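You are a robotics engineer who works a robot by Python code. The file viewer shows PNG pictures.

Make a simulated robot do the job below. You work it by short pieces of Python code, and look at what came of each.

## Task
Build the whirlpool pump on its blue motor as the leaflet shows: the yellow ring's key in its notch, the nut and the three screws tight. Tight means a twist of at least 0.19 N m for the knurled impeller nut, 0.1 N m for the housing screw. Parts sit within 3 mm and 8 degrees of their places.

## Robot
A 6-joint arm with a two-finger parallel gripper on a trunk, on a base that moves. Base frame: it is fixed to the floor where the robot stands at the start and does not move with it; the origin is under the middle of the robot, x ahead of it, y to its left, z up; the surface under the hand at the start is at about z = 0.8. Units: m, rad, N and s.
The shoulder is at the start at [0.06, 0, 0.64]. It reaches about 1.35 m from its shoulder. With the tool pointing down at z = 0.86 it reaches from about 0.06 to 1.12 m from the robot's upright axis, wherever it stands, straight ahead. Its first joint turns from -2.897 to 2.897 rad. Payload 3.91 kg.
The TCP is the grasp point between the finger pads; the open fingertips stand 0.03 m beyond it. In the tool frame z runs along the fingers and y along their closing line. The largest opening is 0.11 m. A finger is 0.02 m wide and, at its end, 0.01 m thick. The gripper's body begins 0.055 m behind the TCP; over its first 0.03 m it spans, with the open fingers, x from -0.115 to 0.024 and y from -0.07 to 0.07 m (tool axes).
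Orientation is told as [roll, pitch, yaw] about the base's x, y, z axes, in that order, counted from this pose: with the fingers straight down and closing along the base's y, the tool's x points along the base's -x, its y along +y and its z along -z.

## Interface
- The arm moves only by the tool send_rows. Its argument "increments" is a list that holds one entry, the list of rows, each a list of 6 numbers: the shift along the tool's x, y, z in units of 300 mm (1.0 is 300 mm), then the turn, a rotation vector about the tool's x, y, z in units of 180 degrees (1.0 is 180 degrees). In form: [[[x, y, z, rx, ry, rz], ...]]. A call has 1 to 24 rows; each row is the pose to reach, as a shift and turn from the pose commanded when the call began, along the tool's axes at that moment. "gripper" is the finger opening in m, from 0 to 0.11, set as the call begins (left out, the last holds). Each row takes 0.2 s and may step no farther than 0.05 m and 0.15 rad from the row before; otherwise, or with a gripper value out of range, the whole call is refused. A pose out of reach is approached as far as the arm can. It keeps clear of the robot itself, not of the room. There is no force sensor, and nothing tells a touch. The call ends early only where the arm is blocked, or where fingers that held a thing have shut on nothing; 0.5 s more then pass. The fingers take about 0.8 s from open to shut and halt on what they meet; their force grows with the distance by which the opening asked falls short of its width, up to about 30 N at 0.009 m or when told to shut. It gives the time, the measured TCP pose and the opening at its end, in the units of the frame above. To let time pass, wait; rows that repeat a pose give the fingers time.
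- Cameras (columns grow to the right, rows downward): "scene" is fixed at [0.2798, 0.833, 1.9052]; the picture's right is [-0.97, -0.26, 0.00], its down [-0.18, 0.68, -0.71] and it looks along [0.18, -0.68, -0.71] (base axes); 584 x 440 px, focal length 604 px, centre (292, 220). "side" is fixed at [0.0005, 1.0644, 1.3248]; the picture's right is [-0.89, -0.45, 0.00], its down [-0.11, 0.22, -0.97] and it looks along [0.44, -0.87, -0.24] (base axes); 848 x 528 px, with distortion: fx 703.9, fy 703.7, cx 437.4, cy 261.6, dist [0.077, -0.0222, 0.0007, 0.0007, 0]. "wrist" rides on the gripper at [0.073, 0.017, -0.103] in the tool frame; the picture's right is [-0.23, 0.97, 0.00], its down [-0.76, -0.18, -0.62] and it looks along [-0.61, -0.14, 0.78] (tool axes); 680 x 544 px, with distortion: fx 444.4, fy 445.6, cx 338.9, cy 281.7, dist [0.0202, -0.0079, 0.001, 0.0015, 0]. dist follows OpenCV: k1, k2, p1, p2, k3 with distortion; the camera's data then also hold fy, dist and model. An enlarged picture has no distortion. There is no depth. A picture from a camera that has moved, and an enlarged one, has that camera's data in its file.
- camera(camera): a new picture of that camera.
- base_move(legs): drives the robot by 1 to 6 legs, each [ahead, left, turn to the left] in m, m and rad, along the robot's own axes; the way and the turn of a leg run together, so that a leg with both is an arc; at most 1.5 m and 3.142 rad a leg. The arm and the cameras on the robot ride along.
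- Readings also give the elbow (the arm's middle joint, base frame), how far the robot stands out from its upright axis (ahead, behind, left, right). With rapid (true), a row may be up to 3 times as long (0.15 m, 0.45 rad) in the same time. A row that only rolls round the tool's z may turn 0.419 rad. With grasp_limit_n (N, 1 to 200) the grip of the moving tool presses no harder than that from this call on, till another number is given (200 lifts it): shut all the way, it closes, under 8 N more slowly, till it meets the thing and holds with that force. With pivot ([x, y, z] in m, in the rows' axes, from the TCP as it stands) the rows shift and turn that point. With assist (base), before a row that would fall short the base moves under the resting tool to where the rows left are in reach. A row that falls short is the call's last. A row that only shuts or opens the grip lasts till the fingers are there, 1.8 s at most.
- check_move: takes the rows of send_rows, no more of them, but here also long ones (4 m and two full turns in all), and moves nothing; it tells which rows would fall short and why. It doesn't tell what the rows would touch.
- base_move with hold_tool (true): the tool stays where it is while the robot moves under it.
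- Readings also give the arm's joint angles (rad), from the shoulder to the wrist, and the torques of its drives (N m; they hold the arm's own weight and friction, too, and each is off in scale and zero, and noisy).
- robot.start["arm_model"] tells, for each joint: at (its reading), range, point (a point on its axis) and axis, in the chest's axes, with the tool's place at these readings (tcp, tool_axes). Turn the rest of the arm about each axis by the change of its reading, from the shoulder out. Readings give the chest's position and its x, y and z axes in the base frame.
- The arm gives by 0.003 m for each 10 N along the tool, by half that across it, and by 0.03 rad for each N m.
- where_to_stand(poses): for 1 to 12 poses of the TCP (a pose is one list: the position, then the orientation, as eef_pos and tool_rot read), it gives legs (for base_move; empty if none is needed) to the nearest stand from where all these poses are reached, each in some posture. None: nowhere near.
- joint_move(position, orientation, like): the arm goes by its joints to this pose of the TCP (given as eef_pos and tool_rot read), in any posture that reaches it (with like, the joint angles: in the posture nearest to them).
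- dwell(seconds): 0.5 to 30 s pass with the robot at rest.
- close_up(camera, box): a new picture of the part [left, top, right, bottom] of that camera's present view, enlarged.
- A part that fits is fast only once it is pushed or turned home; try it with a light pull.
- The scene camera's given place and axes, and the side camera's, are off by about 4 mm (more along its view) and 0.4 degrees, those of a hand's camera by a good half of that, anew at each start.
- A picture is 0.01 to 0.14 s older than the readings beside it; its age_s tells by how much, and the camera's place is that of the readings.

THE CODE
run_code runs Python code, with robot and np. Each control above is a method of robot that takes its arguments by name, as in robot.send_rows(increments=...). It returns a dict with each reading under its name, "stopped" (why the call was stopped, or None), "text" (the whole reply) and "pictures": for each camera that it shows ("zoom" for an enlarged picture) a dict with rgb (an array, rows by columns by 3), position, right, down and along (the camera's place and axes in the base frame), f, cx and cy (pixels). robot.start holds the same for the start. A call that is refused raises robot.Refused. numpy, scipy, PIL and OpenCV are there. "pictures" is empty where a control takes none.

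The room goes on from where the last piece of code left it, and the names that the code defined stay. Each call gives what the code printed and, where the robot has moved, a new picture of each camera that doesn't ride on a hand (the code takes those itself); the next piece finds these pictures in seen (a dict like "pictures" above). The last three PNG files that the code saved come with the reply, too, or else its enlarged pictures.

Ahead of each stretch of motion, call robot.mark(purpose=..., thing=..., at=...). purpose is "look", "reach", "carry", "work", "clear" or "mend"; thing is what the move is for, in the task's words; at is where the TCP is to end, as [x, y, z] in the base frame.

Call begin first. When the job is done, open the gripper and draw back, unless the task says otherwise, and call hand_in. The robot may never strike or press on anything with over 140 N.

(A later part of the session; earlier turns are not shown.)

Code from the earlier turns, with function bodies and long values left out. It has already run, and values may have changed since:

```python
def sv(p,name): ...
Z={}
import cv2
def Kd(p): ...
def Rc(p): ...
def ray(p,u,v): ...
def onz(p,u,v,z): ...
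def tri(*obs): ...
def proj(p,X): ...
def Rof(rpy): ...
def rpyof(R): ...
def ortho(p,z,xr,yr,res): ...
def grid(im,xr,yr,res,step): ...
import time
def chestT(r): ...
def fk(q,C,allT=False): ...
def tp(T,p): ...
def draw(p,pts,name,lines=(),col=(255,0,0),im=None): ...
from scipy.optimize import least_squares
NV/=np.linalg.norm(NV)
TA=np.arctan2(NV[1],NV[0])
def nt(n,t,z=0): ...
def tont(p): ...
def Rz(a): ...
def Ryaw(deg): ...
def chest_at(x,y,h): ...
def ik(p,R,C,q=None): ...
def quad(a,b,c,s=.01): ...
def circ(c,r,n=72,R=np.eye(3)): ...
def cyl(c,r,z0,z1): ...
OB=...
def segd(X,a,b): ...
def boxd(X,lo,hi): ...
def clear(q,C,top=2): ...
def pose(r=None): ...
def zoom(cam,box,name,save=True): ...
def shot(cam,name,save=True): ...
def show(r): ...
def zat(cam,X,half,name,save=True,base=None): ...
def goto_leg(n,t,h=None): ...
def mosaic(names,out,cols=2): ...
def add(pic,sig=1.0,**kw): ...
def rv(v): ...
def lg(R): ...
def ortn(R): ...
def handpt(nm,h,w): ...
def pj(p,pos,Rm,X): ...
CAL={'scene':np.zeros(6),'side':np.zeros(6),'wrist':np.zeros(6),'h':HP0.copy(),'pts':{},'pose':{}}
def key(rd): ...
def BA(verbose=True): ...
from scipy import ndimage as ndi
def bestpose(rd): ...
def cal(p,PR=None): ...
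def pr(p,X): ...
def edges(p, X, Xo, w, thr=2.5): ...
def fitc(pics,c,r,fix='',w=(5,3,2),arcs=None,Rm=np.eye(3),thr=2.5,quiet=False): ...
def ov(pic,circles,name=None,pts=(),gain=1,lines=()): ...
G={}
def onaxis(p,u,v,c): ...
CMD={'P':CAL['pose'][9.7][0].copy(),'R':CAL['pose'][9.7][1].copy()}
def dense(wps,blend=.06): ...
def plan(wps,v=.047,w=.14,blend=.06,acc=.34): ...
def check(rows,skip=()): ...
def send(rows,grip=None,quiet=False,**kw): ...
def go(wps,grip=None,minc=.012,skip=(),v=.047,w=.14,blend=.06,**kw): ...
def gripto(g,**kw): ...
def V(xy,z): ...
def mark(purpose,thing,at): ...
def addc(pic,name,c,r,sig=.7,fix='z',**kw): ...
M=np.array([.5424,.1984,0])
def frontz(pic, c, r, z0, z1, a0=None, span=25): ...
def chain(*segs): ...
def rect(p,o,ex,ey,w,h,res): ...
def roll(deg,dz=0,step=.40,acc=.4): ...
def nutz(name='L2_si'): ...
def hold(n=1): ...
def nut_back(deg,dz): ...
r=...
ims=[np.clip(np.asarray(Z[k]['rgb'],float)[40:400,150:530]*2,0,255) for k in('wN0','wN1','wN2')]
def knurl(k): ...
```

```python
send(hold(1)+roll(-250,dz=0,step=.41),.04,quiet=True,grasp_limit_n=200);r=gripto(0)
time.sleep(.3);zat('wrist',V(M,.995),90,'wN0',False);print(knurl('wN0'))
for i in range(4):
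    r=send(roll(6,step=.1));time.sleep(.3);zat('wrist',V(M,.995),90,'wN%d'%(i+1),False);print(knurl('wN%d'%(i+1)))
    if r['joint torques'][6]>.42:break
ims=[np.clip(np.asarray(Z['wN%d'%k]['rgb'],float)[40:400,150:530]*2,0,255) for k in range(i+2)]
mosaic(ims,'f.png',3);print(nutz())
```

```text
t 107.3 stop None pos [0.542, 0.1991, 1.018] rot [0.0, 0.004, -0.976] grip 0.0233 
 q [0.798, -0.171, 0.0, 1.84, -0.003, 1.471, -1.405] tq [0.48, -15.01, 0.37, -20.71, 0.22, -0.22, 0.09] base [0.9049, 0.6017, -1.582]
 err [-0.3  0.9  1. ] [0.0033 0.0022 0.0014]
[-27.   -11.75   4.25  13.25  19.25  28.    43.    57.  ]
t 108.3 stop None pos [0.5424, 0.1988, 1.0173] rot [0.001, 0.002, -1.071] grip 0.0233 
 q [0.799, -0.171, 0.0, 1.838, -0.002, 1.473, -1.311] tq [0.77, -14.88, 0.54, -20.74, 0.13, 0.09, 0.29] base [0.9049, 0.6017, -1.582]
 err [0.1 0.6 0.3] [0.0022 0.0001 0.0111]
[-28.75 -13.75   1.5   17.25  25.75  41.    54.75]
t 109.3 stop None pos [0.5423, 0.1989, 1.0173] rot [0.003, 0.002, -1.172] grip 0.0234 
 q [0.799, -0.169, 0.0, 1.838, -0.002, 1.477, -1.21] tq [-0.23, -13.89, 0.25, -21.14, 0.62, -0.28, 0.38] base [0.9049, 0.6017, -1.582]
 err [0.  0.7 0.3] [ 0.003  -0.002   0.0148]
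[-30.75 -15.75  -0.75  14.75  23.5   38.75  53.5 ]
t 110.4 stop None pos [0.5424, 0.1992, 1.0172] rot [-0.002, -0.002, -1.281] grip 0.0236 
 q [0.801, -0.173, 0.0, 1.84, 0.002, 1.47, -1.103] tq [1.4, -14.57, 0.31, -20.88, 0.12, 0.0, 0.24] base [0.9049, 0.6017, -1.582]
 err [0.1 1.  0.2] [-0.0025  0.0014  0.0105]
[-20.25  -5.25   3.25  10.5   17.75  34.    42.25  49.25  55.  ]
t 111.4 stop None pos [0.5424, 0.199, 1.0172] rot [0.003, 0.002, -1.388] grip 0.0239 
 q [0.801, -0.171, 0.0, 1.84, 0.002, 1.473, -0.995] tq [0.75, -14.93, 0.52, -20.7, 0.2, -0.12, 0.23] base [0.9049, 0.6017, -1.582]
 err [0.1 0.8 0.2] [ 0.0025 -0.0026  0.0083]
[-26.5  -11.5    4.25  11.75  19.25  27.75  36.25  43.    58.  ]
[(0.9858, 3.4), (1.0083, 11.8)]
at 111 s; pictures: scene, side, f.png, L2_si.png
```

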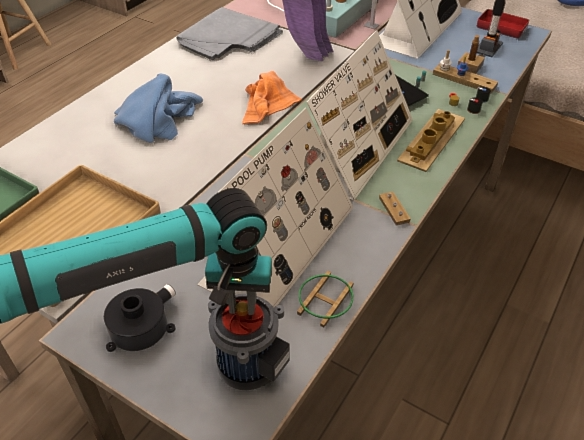

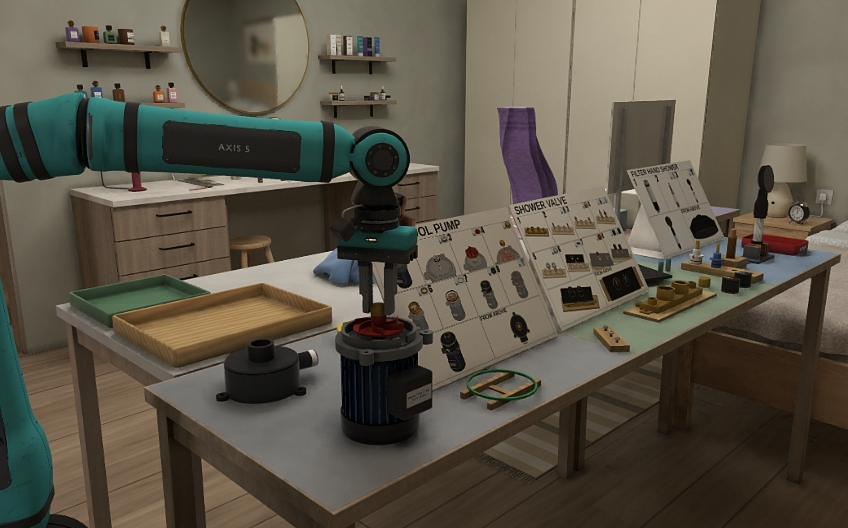

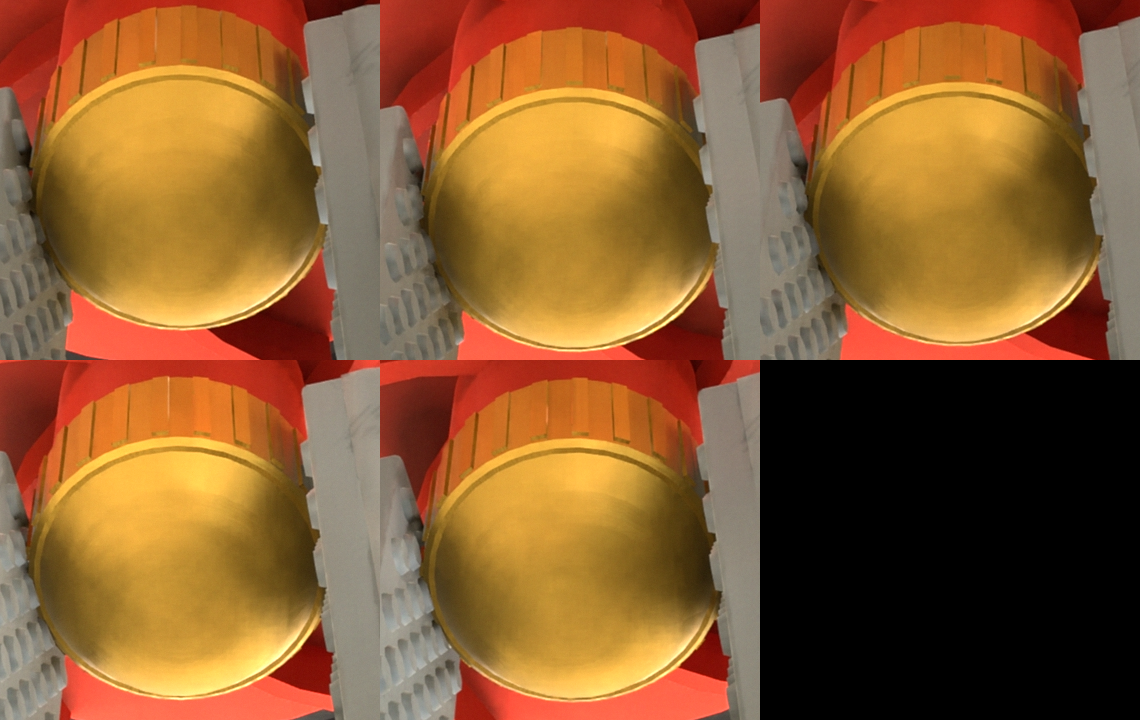

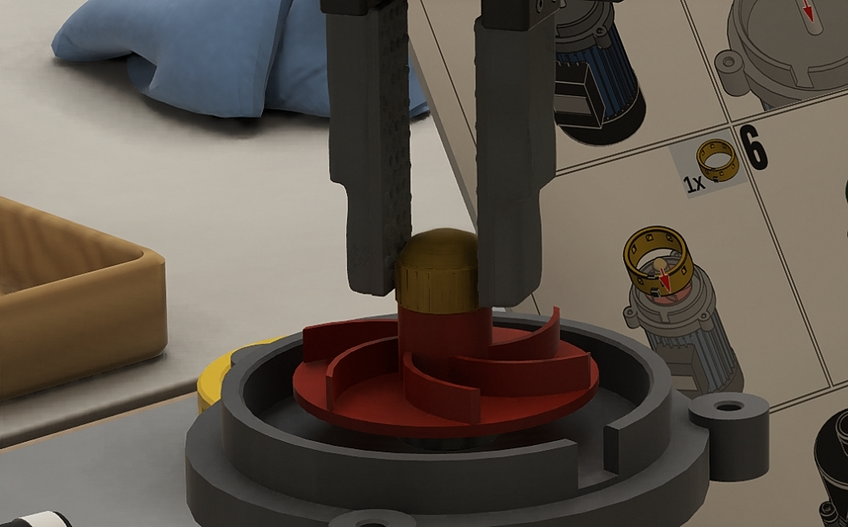

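```python
G['ri']=fitc(['y_sc','wA1','wC1'],G['ri'][:3],.0422);print(G['ri'])
G['ro']=fitc(['y_sc','wA1','wC1'],G['ri'][:3]-[0,0,.001],.051);print(G['ro'])
Y=G['ri'][:3].copy()
for nm,a in [('key top out 1',tri((cal('wA1'),76,184),(cal('wC1'),226,405),(cal('y_sc'),428,208))),('key top out 2',tri((cal('wA1'),40,183),(cal('wC1'),226,440),(cal('y_sc'),440,197)))]:
    d=a[0]-Y;print(nm,a,np.hypot(*d[:2]),np.degrees(np.arctan2(d[1],d[0])))
d=CAL['pts']['mark']-Y;print('mark',np.degrees(np.arctan2(d[1],d[0])))
for a in [tri((cal('m_si2'),570,267),(cal('m_sc'),352,198)),tri((cal('m_si2'),617,251),(cal('m_sc'),369,178))]:
    d=a[0]-M;print('notch',a,np.hypot(*d[:2]),np.degrees(np.arctan2(d[1],d[0])))
OB['motor']=np.r_[cyl(M,.084,.8,.955),cyl(M,.058,.955,.975),cyl(M,.013,.96,1.005)]
mark('clear','knurled impeller nut',V(M,1.1))
c=CMD['P'].copy();RY=Ryaw(-90)
r=send(hold(1),.045,quiet=True)
mark('reach','yellow ring',V(Y,.848))
rows=plan([(V(c,1.11),None),(V([.72,.17],1.13),RY),(V([.80,-.04],1.08),RY),(V(Y,.95),RY),(V(Y,.872),RY)],blend=[.04,.08,.08,.04])
assert check(rows)>.015
r=send(rows,.11)
time.sleep(.3);shot('wrist','wO');zat('wrist',V(Y,.82),220,'wO1',False);print(bestpose(r)[0],fitc(['wO1'],Y,.0422,fix='z',w=(10,6,4)))
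zat('side',V(M,.98),71,'O_si');zat('scene',V(M,.98),49,'O_sc')
print(fitc(['O_si','O_sc'],V(M,.9634),.0574),fitc(['O_si','O_sc'],CAL['pts']['lugR'],.0105),fitc(['m_si2','m_sc'],CAL['pts']['lugR'],.0105))
```

```text
n [114, 94, 120] med 0.24 [ 0.7802 -0.1125  0.8298  0.0422]
   n [109, 87, 100] med 0.28 [ 0.7802 -0.1125  0.8296  0.0511]
key top out 1 (array([ 0.7253, -0.0924,  0.8178]), array([0.0007, 0.0014, 0.002 ])) 0.05851027780371345 159.9218895126617
key top out 2 (array([ 0.7236, -0.107 ,  0.8126]), array([0.0009, 0.0003, 0.0007])) 0.05690098924036666 174.4085107650322
mark 168.29626391836558
notch (array([0.4891, 0.2233, 0.964 ]), array([0.0003, 0.0003])) 0.05886351643463442 154.93750447687606
notch (array([0.4847, 0.2099, 0.9641]), array([0.001, 0.001])) 0.05885103532214597 168.7104048879936
rows 18 limit margin 0.33 q end [ 0.17  0.15  0.    1.77 -0.    1.23 -0.18] [(0.067, ('body', 'leaflet')), (0.072, ('wr', 'leaflet')), (0.079, ('brown', 'leaflet'))]
t 116.1 stop None pos [0.7803, -0.1101, 0.8737] rot [-0.001, 0.002, -1.571] grip 0.1104 
 q [0.173, 0.138, 0.0, 1.773, 0.0, 1.229, -0.185] tq [1.21, -33.84, 0.32, -20.49, 0.18, -0.08, 0.01] base [0.9049, 0.6017, -1.582]
 err [0.0644 2.4083 1.7   ] [ 0.002   0.001  -0.0002]
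   n [120] med 0.22 [ 0.7801 -0.1104  0.8737] [ 0.7808 -0.1122  0.8298  0.042 ]
   n [109, 117] med 0.24    n [117, 107] med 0.04    n [116, 108] med 0.02 [0.5423 0.1987 0.9636 0.0574] [0.4843 0.1544 0.9525 0.0105] [0.4844 0.1544 0.9525 0.0105]
at 116 s; pictures: scene, side, wO.png, O_si.png, O_sc.png
```

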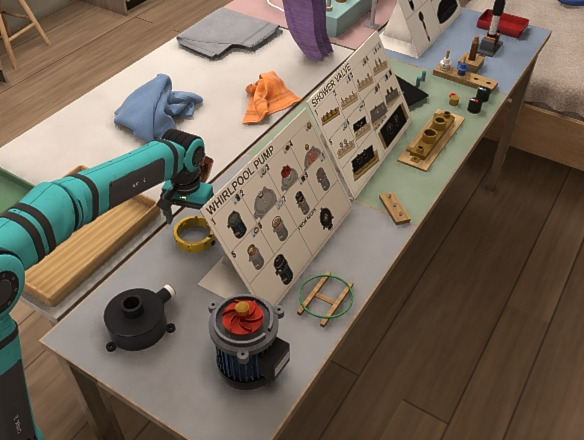

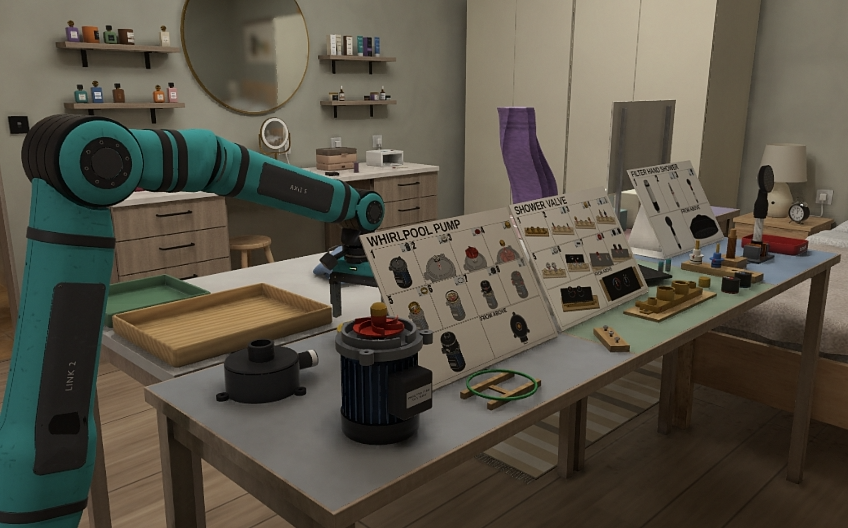

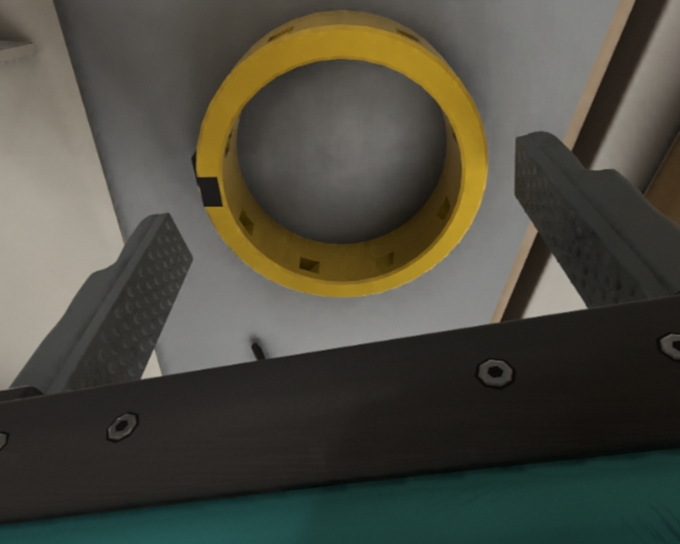

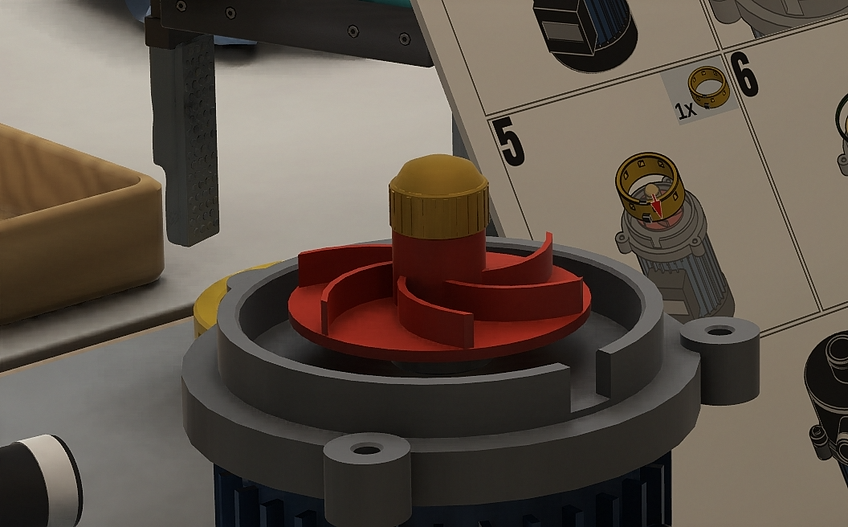

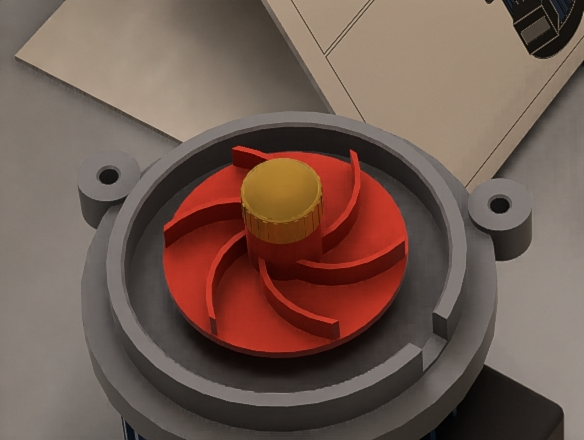

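```python
c=CMD['P']+[.0007,-.0017,0]
r=go([(V(c,.866),RY),(V(c,.8467),RY)],v=.015,blend=.003)
r=gripto(0)
time.sleep(.3);zat('wrist',V(Y,.82),250,'wO2',False);P,R=bestpose(r);x=fitc(['wO2'],Y,.0422,fix='r',w=(10,6,4));print(P,x,R.T@(x[:3]-P))
RY2=Ryaw(-96.4)
mark('carry','yellow ring',V(M,.997))
r=go([(V(c,.96),RY),(V([.80,-.04],1.08),RY),(V([.72,.18],1.14),RY2),(V(M,1.11),RY2),(V(M,1.027),RY2)],blend=[.05,.08,.08,.03])
time.sleep(.3);shot('wrist','wP');zoom('wrist',[90,0,590,400],'wP1',False);zat('side',V(M,.98),71,'P_si');zat('scene',V(M,.98),49,'P_sc')
P,R=bestpose(r);print(P)
print('w',fitc(['wP1'],V(M,P[2]-.019),.0422,fix='r',w=(10,6,4)))
print('i',fitc(['P_si','P_sc'],V(M,P[2]-.019),.0422,fix='r',w=(7,5,3)))
print('o',fitc(['P_si','P_sc'],V(M,P[2]-.0195),.0511,fix='r',w=(7,5,3)))
```

```text
rows 4 limit margin 0.77 q end [ 0.17  0.16  0.    1.8   0.    1.18 -0.18] [(0.073, ('wr', 'leaflet')), (0.085, ('fa2', 'leaflet')), (0.091, ('body', 'leaflet'))]
t 117.4 stop None pos [0.782, -0.1121, 0.8486] rot [-0.001, 0.002, -1.571] grip 0.1104 
 q [0.169, 0.154, 0.0, 1.803, 0.0, 1.185, -0.183] tq [0.81, -34.19, 0.37, -20.03, 0.27, -0.13, 0.07] base [0.9049, 0.6017, -1.582]
 err [1.0644 2.1083 1.9   ] [ 0.002   0.001  -0.0002]
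t 118.3 stop None pos [0.7819, -0.1125, 0.8486] rot [-0.002, 0.002, -1.571] grip 0.1017 
 q [0.169, 0.154, 0.0, 1.801, -0.002, 1.185, -0.182] tq [0.71, -33.33, 0.27, -20.0, 0.18, 0.07, 0.09] base [0.9049, 0.6017, -1.582]
 err [0.9644 1.7083 1.9   ] [ 0.002   0.002  -0.0002]
   n [120] med 0.25 [ 0.7815 -0.1136  0.8482] [ 0.7815 -0.1135  0.8292  0.0422] [0.     0.0001 0.019 ]
rows 18 limit margin 0.31 q end [ 0.8  -0.17  0.    1.82  0.    1.49 -0.7 ] [(0.068, ('body', 'leaflet')), (0.073, ('wr', 'leaflet')), (0.077, ('body', 'motor'))]
t 122.4 stop None pos [0.5414, 0.2, 1.0289] rot [-0.002, 0.0, -1.68] grip 0.1017 
 q [0.801, -0.173, 0.0, 1.822, 0.0, 1.489, -0.705] tq [0.92, -16.39, 0.31, -21.21, 0.27, -0.08, 0.06] base [0.9049, 0.6017, -1.582]
 err [-1.   1.6  1.9] [0.0002 0.002  0.0025]
[0.5419 0.1994 1.0284]
   n [120] med 0.13 w [0.542  0.1993 1.0095 0.0422]
   n [99, 95] med 0.38 i [0.542  0.1993 1.0097 0.0422]
   n [91, 82] med 0.38 o [0.5422 0.1992 1.009  0.0511]
at 122 s; pictures: scene, side, wP.png, P_si.png, P_sc.png
```

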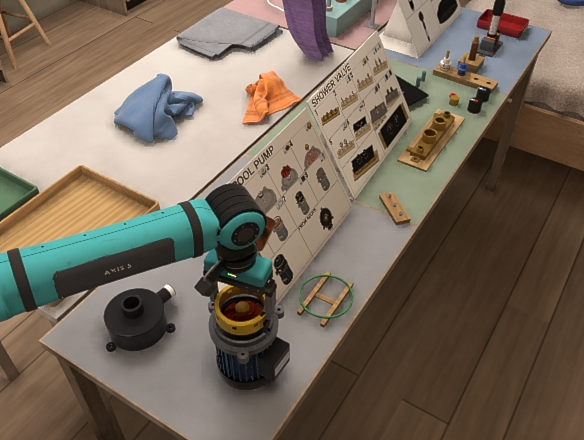

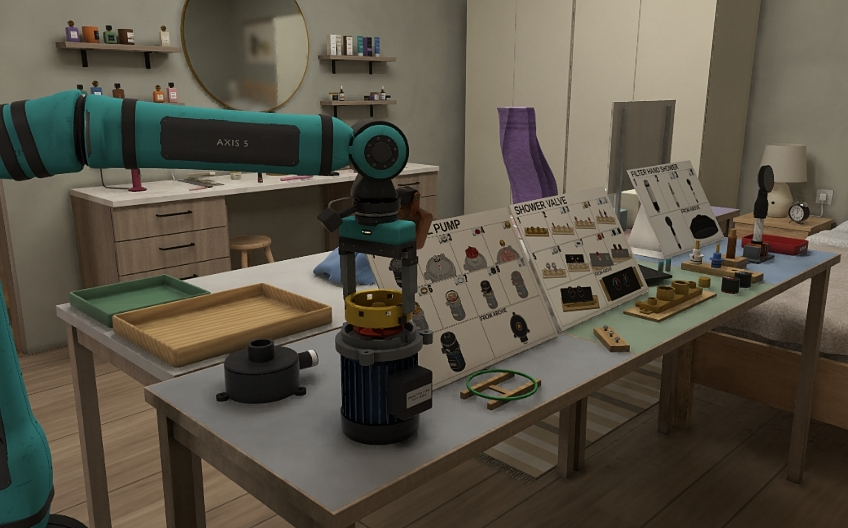

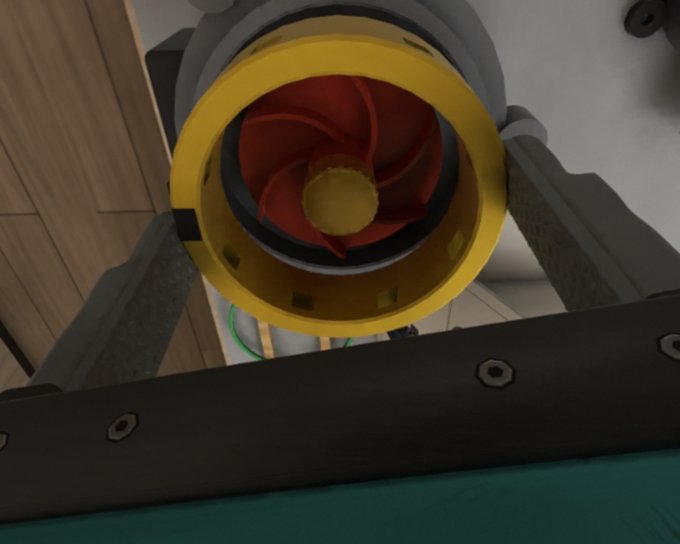

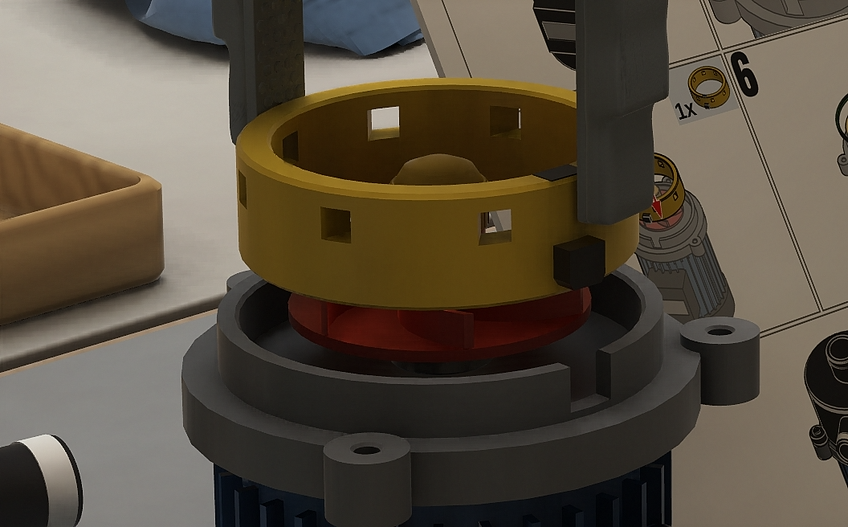

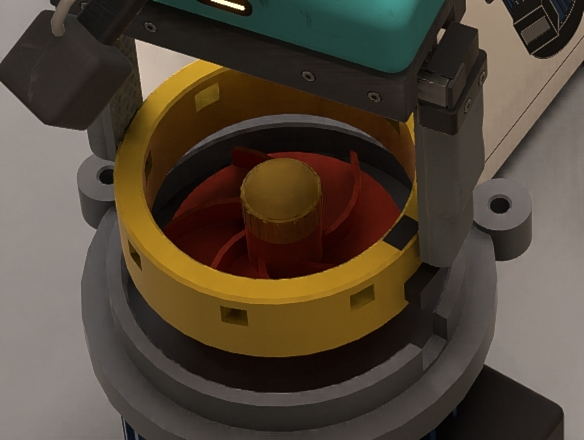

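```python
a=tri((cal('P_si'),556,173),(cal('P_sc'),400,233));d=a[0]-[.542,.1993,0];print(a,np.degrees(np.arctan2(d[1],d[0])))
c=CMD['P']+[.0003,-.0006,0]
r=go([(V(c,1.022),RY2),(V(c,.992),RY2)],v=.006,blend=.002)
time.sleep(.3);zat('side',V(M,.98),71,'P_si');zat('scene',V(M,.98),49,'P_sc')
print('i',fitc(['P_si','P_sc'],V(M,r['eef_pos'][2]-.019),.0422,fix='r',w=(7,5,3)))
```

```text
(array([0.4982, 0.2142, 1.0103]), array([0.0001, 0.0001])) 161.25260603158418
rows 9 limit margin 0.52 q end [ 0.79 -0.16  0.    1.88 -0.    1.42 -0.69] [(0.042, ('body', 'motor')), (0.058, ('brown', 'motor')), (0.081, ('brown', 'leaflet'))]
t 124.4 stop None pos [0.5431, 0.1979, 0.9982] rot [-0.002, -0.002, -1.68] grip 0.1017 
 q [0.799, -0.171, 0.0, 1.876, 0.002, 1.431, -0.705] tq [1.24, -10.53, 0.24, -15.66, 0.34, 0.41, -0.13] base [0.9049, 0.6017, -1.582]
 err [0.4 0.1 6.2] [-0.0018  0.0022  0.0025]
   n [94, 104] med 0.55 i [0.5424 0.1983 0.9791 0.0422]
at 124 s; pictures: scene, side, P_si.png, P_sc.png
```

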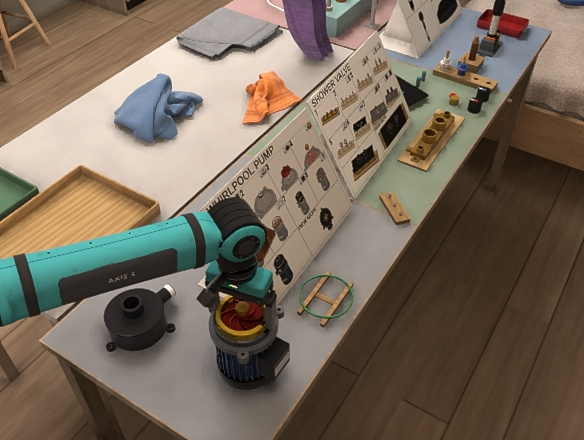

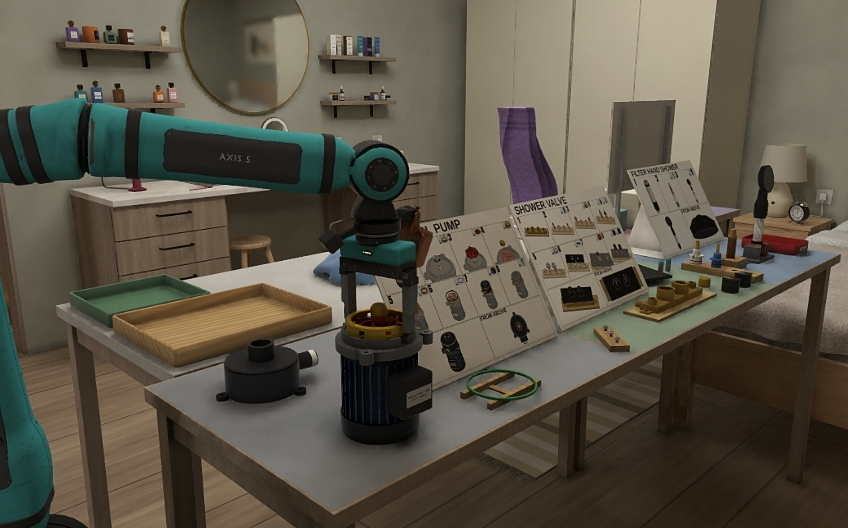

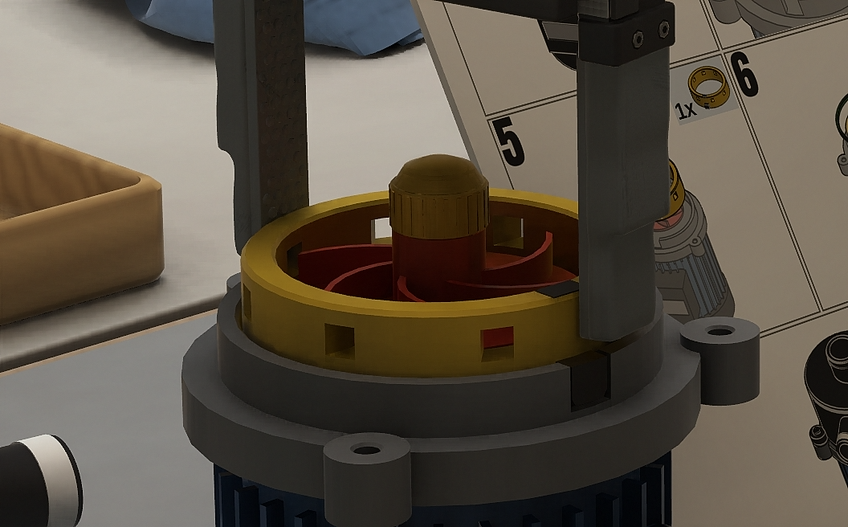

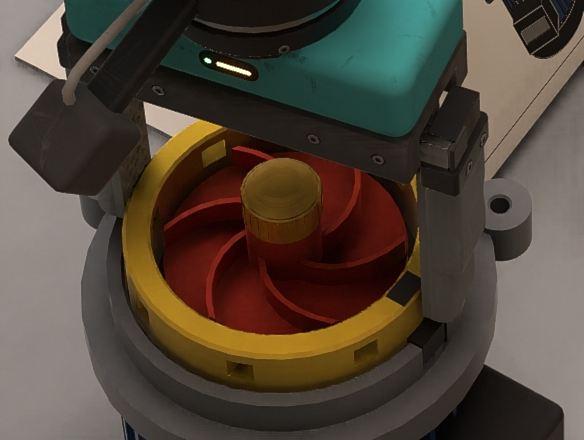

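```python
G['oo']=fitc(['o_sc','wB1'],G['oo'][:3],.0627,fix='z');O=G['oo'][:3].copy();print(O)
RO=Ryaw(np.degrees(TA)-90);g=O-NV*.060
mark('clear','yellow ring',V(M,1.07))
r=send([(V(c,.996),RY2)],.11,quiet=True)
mark('reach','green O-ring',V(g,.841))
r=go([(V(c,1.075),RY2),(V([.40,.06],1.04),RO),(V(g,.94),RO),(V(g,.885),RO)],blend=[.03,.08,.04])
time.sleep(.3);shot('wrist','wQ');zoom('wrist',[280,0,680,320],'wQ1',False);print(bestpose(r)[0])
print(fitc(['wQ1'],O,.0627,fix='z',w=(8,5,3)));print(fitc(['wQ1'],O,.0574,fix='z',w=(8,5,3)))
zat('wrist',V(g,.814),57,'wQ2');zat('side',V(M,.98),71,'Q_si')
```

```text
n [120, 120] med 0.62 [ 0.421 -0.009  0.814]
rows 12 limit margin 0.44 q end [ 0.78  0.3   0.    1.55 -0.    1.3  -0.5 ] [(0.061, ('body', 'motor')), (0.071, ('cam', 'motor')), (0.072, ('brown', 'motor'))]
t 128.1 stop None pos [0.3637, 0.0079, 0.8868] rot [-0.001, 0.001, -1.855] grip 0.1104 
 q [0.778, 0.288, 0.0, 1.55, -0.003, 1.3, -0.506] tq [1.28, -42.99, 0.44, -20.55, 0.26, -0.06, 0.05] base [0.9049, 0.6017, -1.582]
 err [ 0.1554 -0.307   1.8   ] [0.0012 0.0007 0.0059]
[0.3638 0.0078 0.8863]
   n [74] med 0.24 [ 0.4215 -0.0099  0.814   0.0628]
   n [75] med 0.25 [ 0.421  -0.0086  0.814   0.0577]
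at 128 s; pictures: scene, side, wQ.png, wQ2.png, Q_si.png
```

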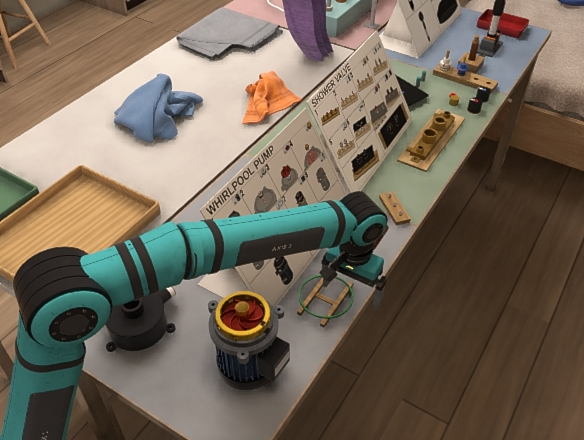

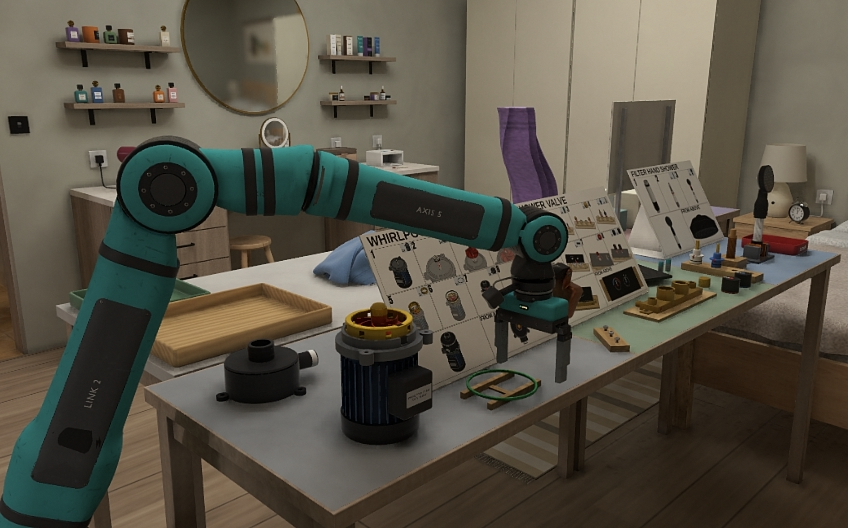

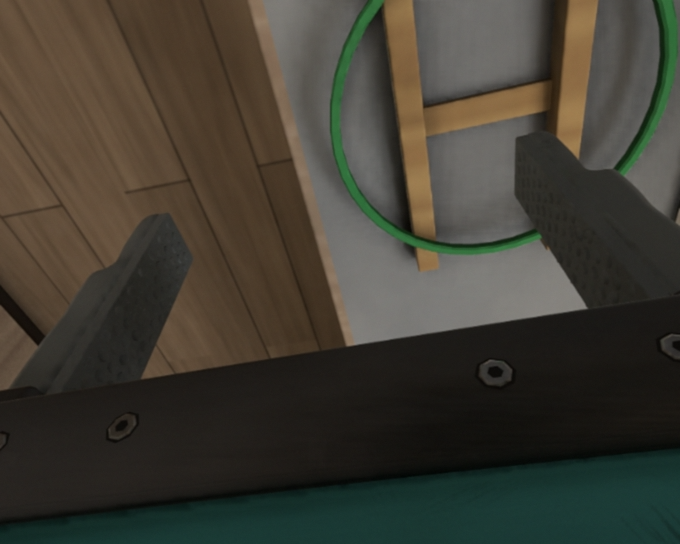

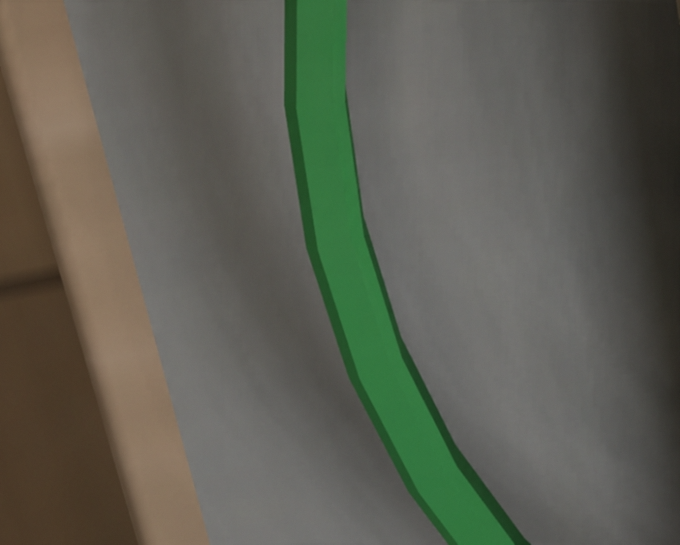

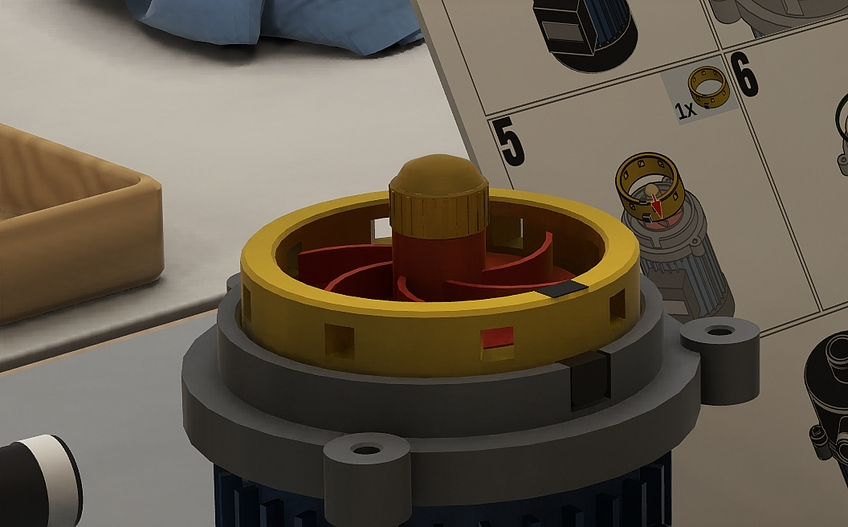

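```python
O=np.array([.4212,-.0092,.8132]);g=O-NV*.060
r=go([(V(g,.8393),RO)],grip=.018,v=.012)
time.sleep(.3);zat('side',V(g,.82),71,'R_si');zat('wrist',V(g,.814),110,'wR');print(bestpose(r)[0])
```

```text
rows 7 limit margin 0.72 q end [ 0.78  0.31  0.    1.61 -0.    1.22 -0.5 ] [(0.068, ('cam', 'motor')), (0.074, ('fa2', 'motor')), (0.079, ('brown', 'table'))]
t 129.9 stop None pos [0.3638, 0.0089, 0.8409] rot [0.001, 0.005, -1.86] grip 0.0179 
 q [0.778, 0.305, 0.0, 1.611, -0.002, 1.223, -0.503] tq [0.67, -43.69, 0.37, -20.07, 0.26, -0.14, 0.1] base [0.9049, 0.6017, -1.582]
 err [0.0926 0.9362 1.6   ] [ 0.0045 -0.0024  0.0009]
[0.3638 0.0081 0.8405]
at 130 s; pictures: scene, side, R_si.png, wR.png
```

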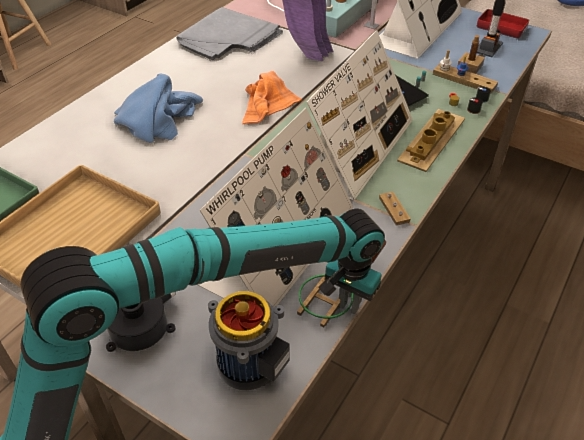

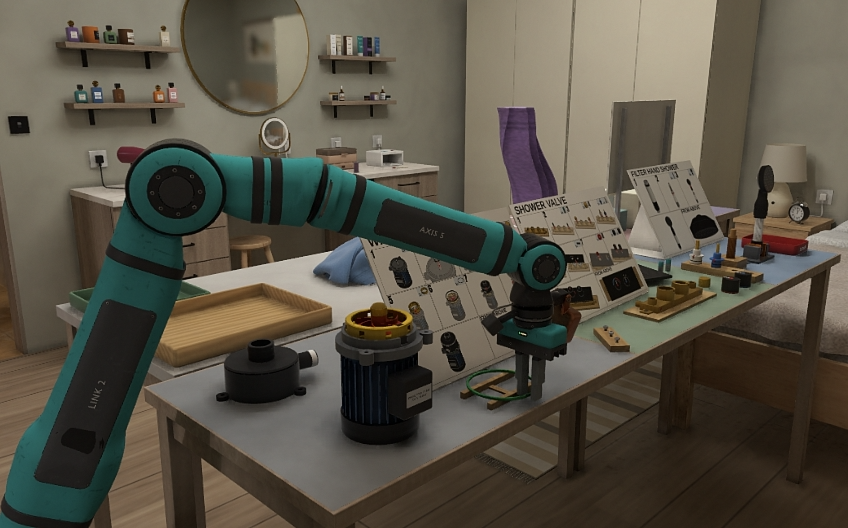

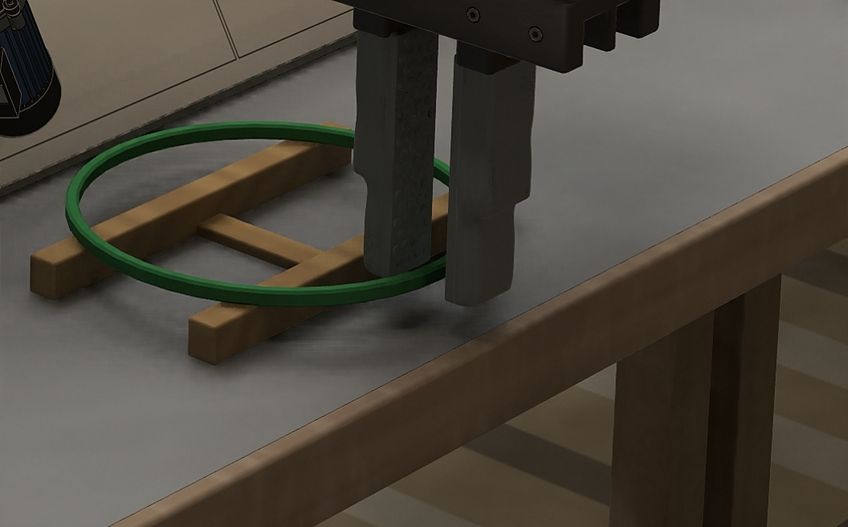

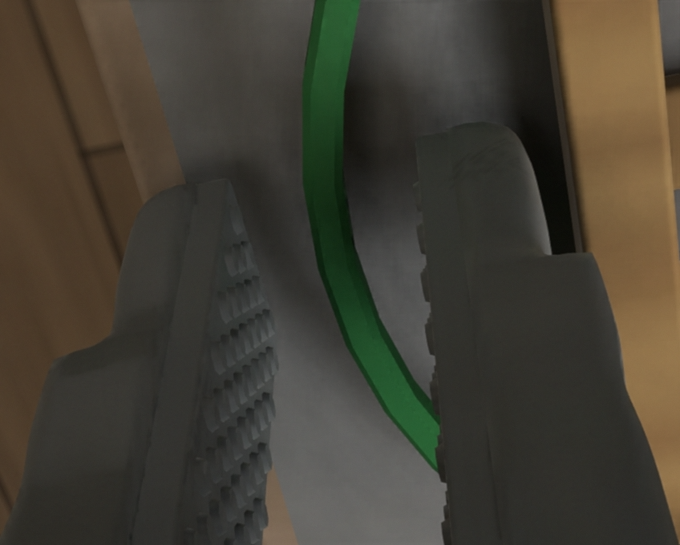

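```python
r=gripto(0)
gm=M-NV*.060
mark('carry','green O-ring',V(gm,1.011))
r=go([(V(g,.87),RO)],v=.015)
time.sleep(.3);zat('side',V(O,.83),71,'R_si');shot('wrist','wR')
```

```text
t 130.5 stop None pos [0.3636, 0.0093, 0.8412] rot [0.001, 0.005, -1.86] grip 0.0029 
 q [0.78, 0.305, 0.0, 1.611, -0.002, 1.225, -0.503] tq [0.76, -43.68, 0.05, -20.97, 0.12, 0.03, 0.07] base [0.9049, 0.6017, -1.582]
 err [-0.1074  1.3362  1.9   ] [ 0.0045 -0.0024  0.0009]
rows 5 limit margin 0.74 q end [ 0.78  0.3   0.    1.57 -0.    1.27 -0.5 ] [(0.068, ('cam', 'motor')), (0.076, ('fa2', 'motor')), (0.083, ('brown', 'table'))]
t 132.2 stop None pos [0.3629, 0.0092, 0.8709] rot [0.001, 0.005, -1.86] grip 0.0029 
 q [0.78, 0.295, 0.0, 1.569, -0.002, 1.278, -0.503] tq [1.14, -43.77, 0.55, -20.36, 0.23, -0.11, 0.02] base [0.9049, 0.6017, -1.582]
 err [-0.8074  1.2362  0.9   ] [ 0.0045 -0.0024  0.0009]
at 132 s; pictures: scene, side, R_si.png, wR.png
```

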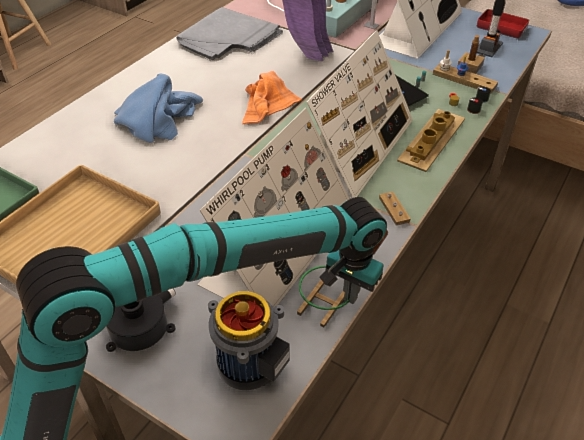

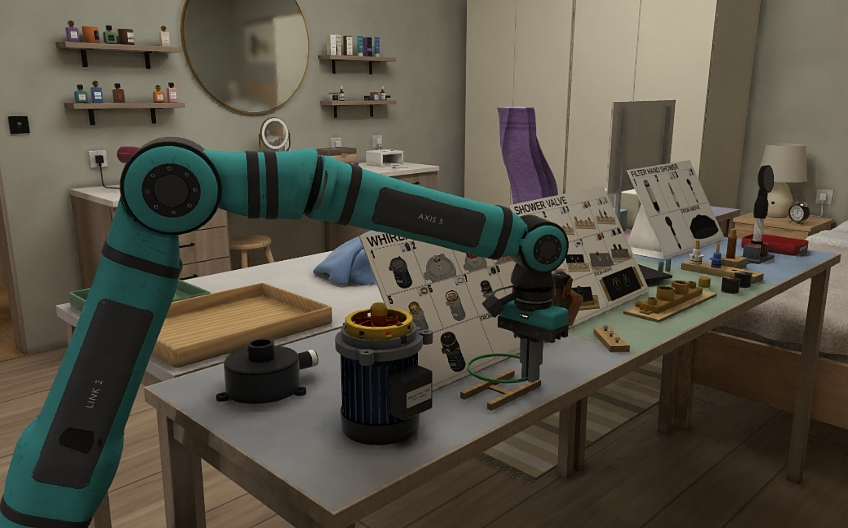

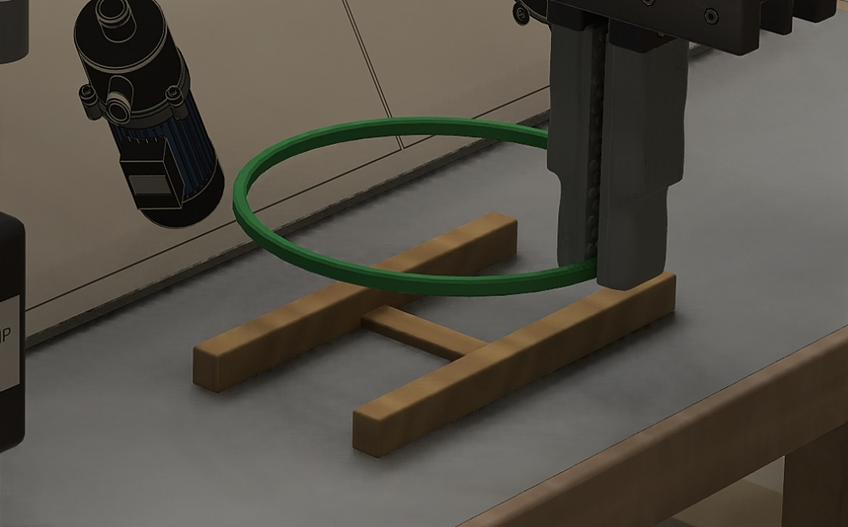

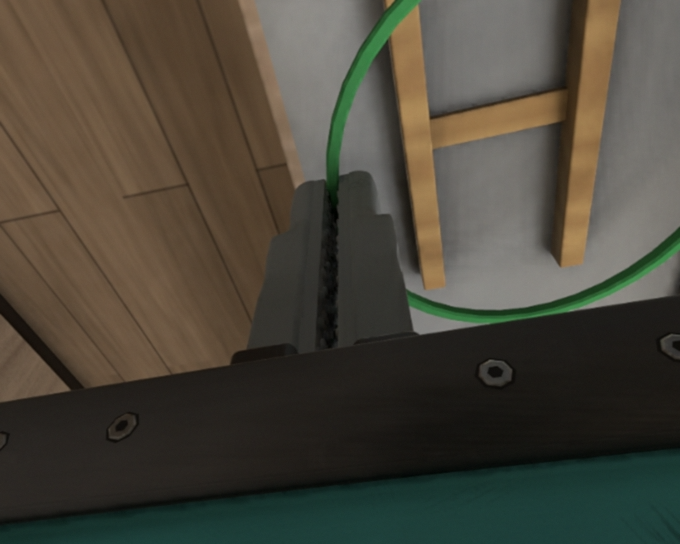

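```python
def green(p):
    im=np.asarray(p['rgb'],float);return (im[...,1]>1.45*im[...,0]+2)&(im[...,1]>1.3*im[...,2]+2)
def fitring(pics,c,r=.060,fixr=False):
    D=[]
    for k in pics:
        p=cal(k);m=ndi.binary_opening(green(p),iterations=2);v,u=np.nonzero(m);i=np.random.RandomState(0).permutation(len(u))[:2500];u=u[i];v=v[i]
        K,d=Kd(p);x=cv2.undistortPoints(np.stack([u,v],1).astype(float)[:,None],K,d)[:,0];dv=np.c_[x,np.ones(len(x))]@Rc(p).T;dv/=np.linalg.norm(dv,axis=1,keepdims=True);D.append((p['position'],dv))
    def f(x):
        C=circ(x[:3],r if fixr else x[5],180,rv([x[3],x[4],0]));out=[]
        for o,dv in D:
            W=C-o;L=np.linalg.norm(W,axis=1);Wn=W/L[:,None];j=(dv@Wn[:-1].T).argmax(1);t=Wn[j+1]-Wn[(j-1)%180];n=np.cross(Wn[j],t);n/=np.linalg.norm(n,axis=1,keepdims=True)
            out.append((dv*n).sum(1)*L[j]*1000)
        return np.concatenate(out)
    s=least_squares(f,np.r_[c,0,0,r],loss='soft_l1',f_scale=3,x_scale=[.001]*3+[.01,.01,.001],diff_step=1e-4);return s.x
print('rack',fitring(['o_si','o_sc','wB1','wQ'],O))
r=go([(V(g,1.075),RO),(V(gm,1.075),RO),(V(gm,1.018),RO)],blend=[.08,.03],v=.04)
time.sleep(.3);shot('wrist','wT');zat('side',V(M,.98),71,'T_si');zat('scene',V(M,.98),49,'T_sc')
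print(bestpose(r)[0],fitring(['T_si','T_sc'],V(M,.993)))
```

```text
rack [ 0.4212 -0.0089  0.8142 -0.0009 -0.0009  0.0601]
rows 14 limit margin 0.4 q end [ 0.9  -0.12  0.    1.79 -0.    1.47 -0.62] [(0.068, ('body', 'motor')), (0.071, ('cam', 'motor')), (0.078, ('brown', 'motor'))]
t 135.4 stop None pos [0.4835, 0.216, 1.0198] rot [0.001, 0.003, -1.86] grip 0.0029 
 q [0.901, -0.115, 0.0, 1.785, 0.0, 1.471, -0.623] tq [0.63, -18.65, 0.12, -20.65, 0.31, -0.07, 0.09] base [0.9049, 0.6017, -1.582]
 err [-1.4074  0.4362  1.8   ] [ 0.0026 -0.0018  0.0009]
[0.4837 0.2149 1.0196] [ 0.5411  0.1994  0.9936 -0.0018 -0.0048  0.0601]
at 135 s; pictures: scene, side, wT.png, T_si.png, T_sc.png
```

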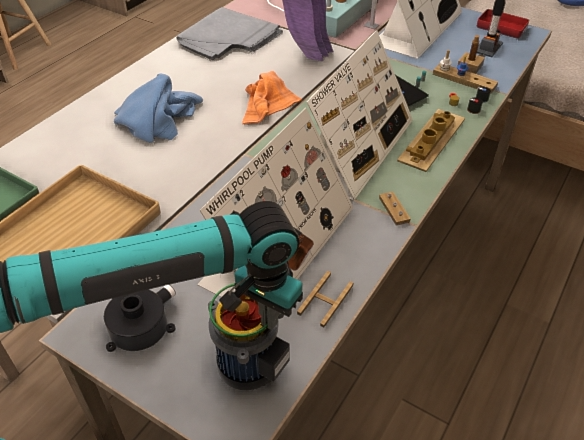

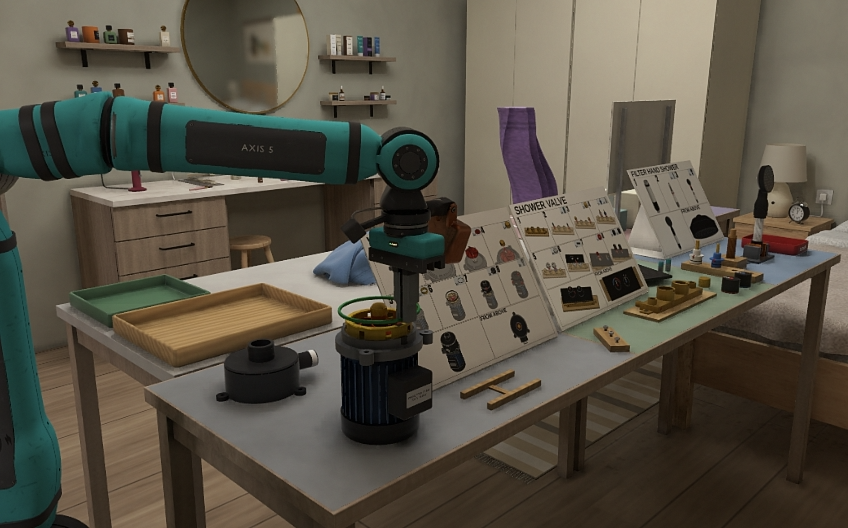

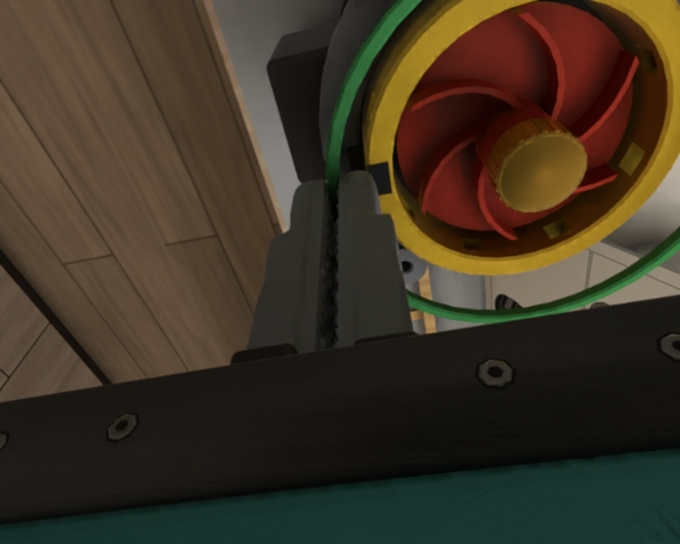

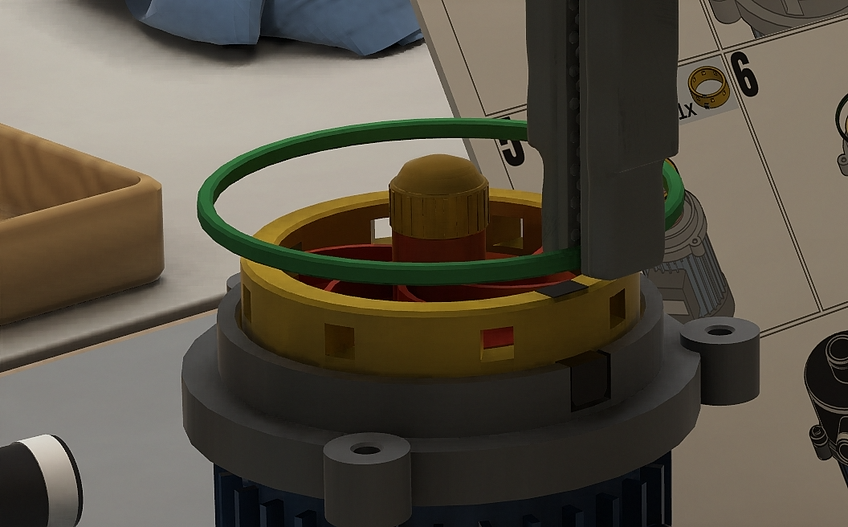

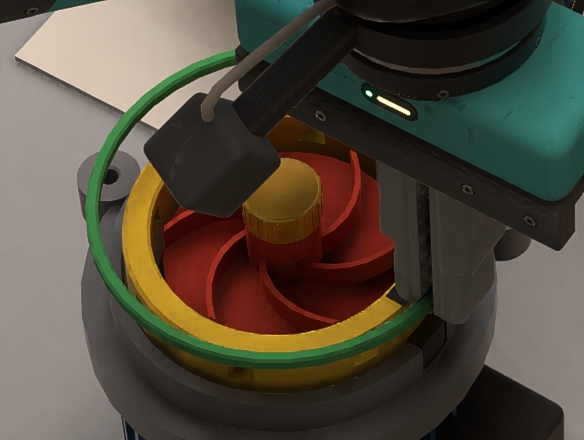

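```python
c=CMD['P']+[.0013,-.0008,0]
r=go([(V(c,1.0092),RO)],v=.005)
time.sleep(.4);zat('side',V(M,.98),71,'T_si');zat('scene',V(M,.98),49,'T_sc',False);zoom('wrist',[280,0,680,340],'wT1',False)
print(bestpose(r)[0],fitring(['T_si','T_sc'],V(M,.985)))
print('wrist',fitring(['wT1'],V(M,.985),.0601,True),fitc(['wT1'],V(M,.9793),.0422,fix='r',w=(8,5,3)))
print('yellow',fitc(['T_si','T_sc'],V(M,.9793),.0422,fix='r'))
```

```text
rows 5 limit margin 0.54 q end [ 0.89 -0.11  0.    1.8  -0.    1.45 -0.61] [(0.059, ('body', 'motor')), (0.073, ('brown', 'motor')), (0.1, ('cam', 'motor'))]
t 136.8 stop None pos [0.487, 0.2153, 1.0101] rot [0.001, 0.003, -1.858] grip 0.0029 
 q [0.897, -0.117, 0.0, 1.805, 0.0, 1.454, -0.62] tq [1.27, -18.56, 0.57, -20.86, 0.26, -0.05, 0.07] base [0.9049, 0.6017, -1.582]
 err [0.7926 0.5362 0.9   ] [ 0.0026 -0.0018  0.0029]
[0.4867 0.215  1.0097] [ 0.5432  0.1984  0.9839 -0.0031 -0.0045  0.0601]
   n [120] med 0.25 wrist [0.5458 0.201  0.9903 0.0687 0.0254 0.0601] [0.5436 0.1979 0.9791 0.0422]
   n [82, 77] med 0.27 yellow [0.5426 0.1981 0.9788 0.0422]
at 137 s; pictures: scene, side, T_si.png
```

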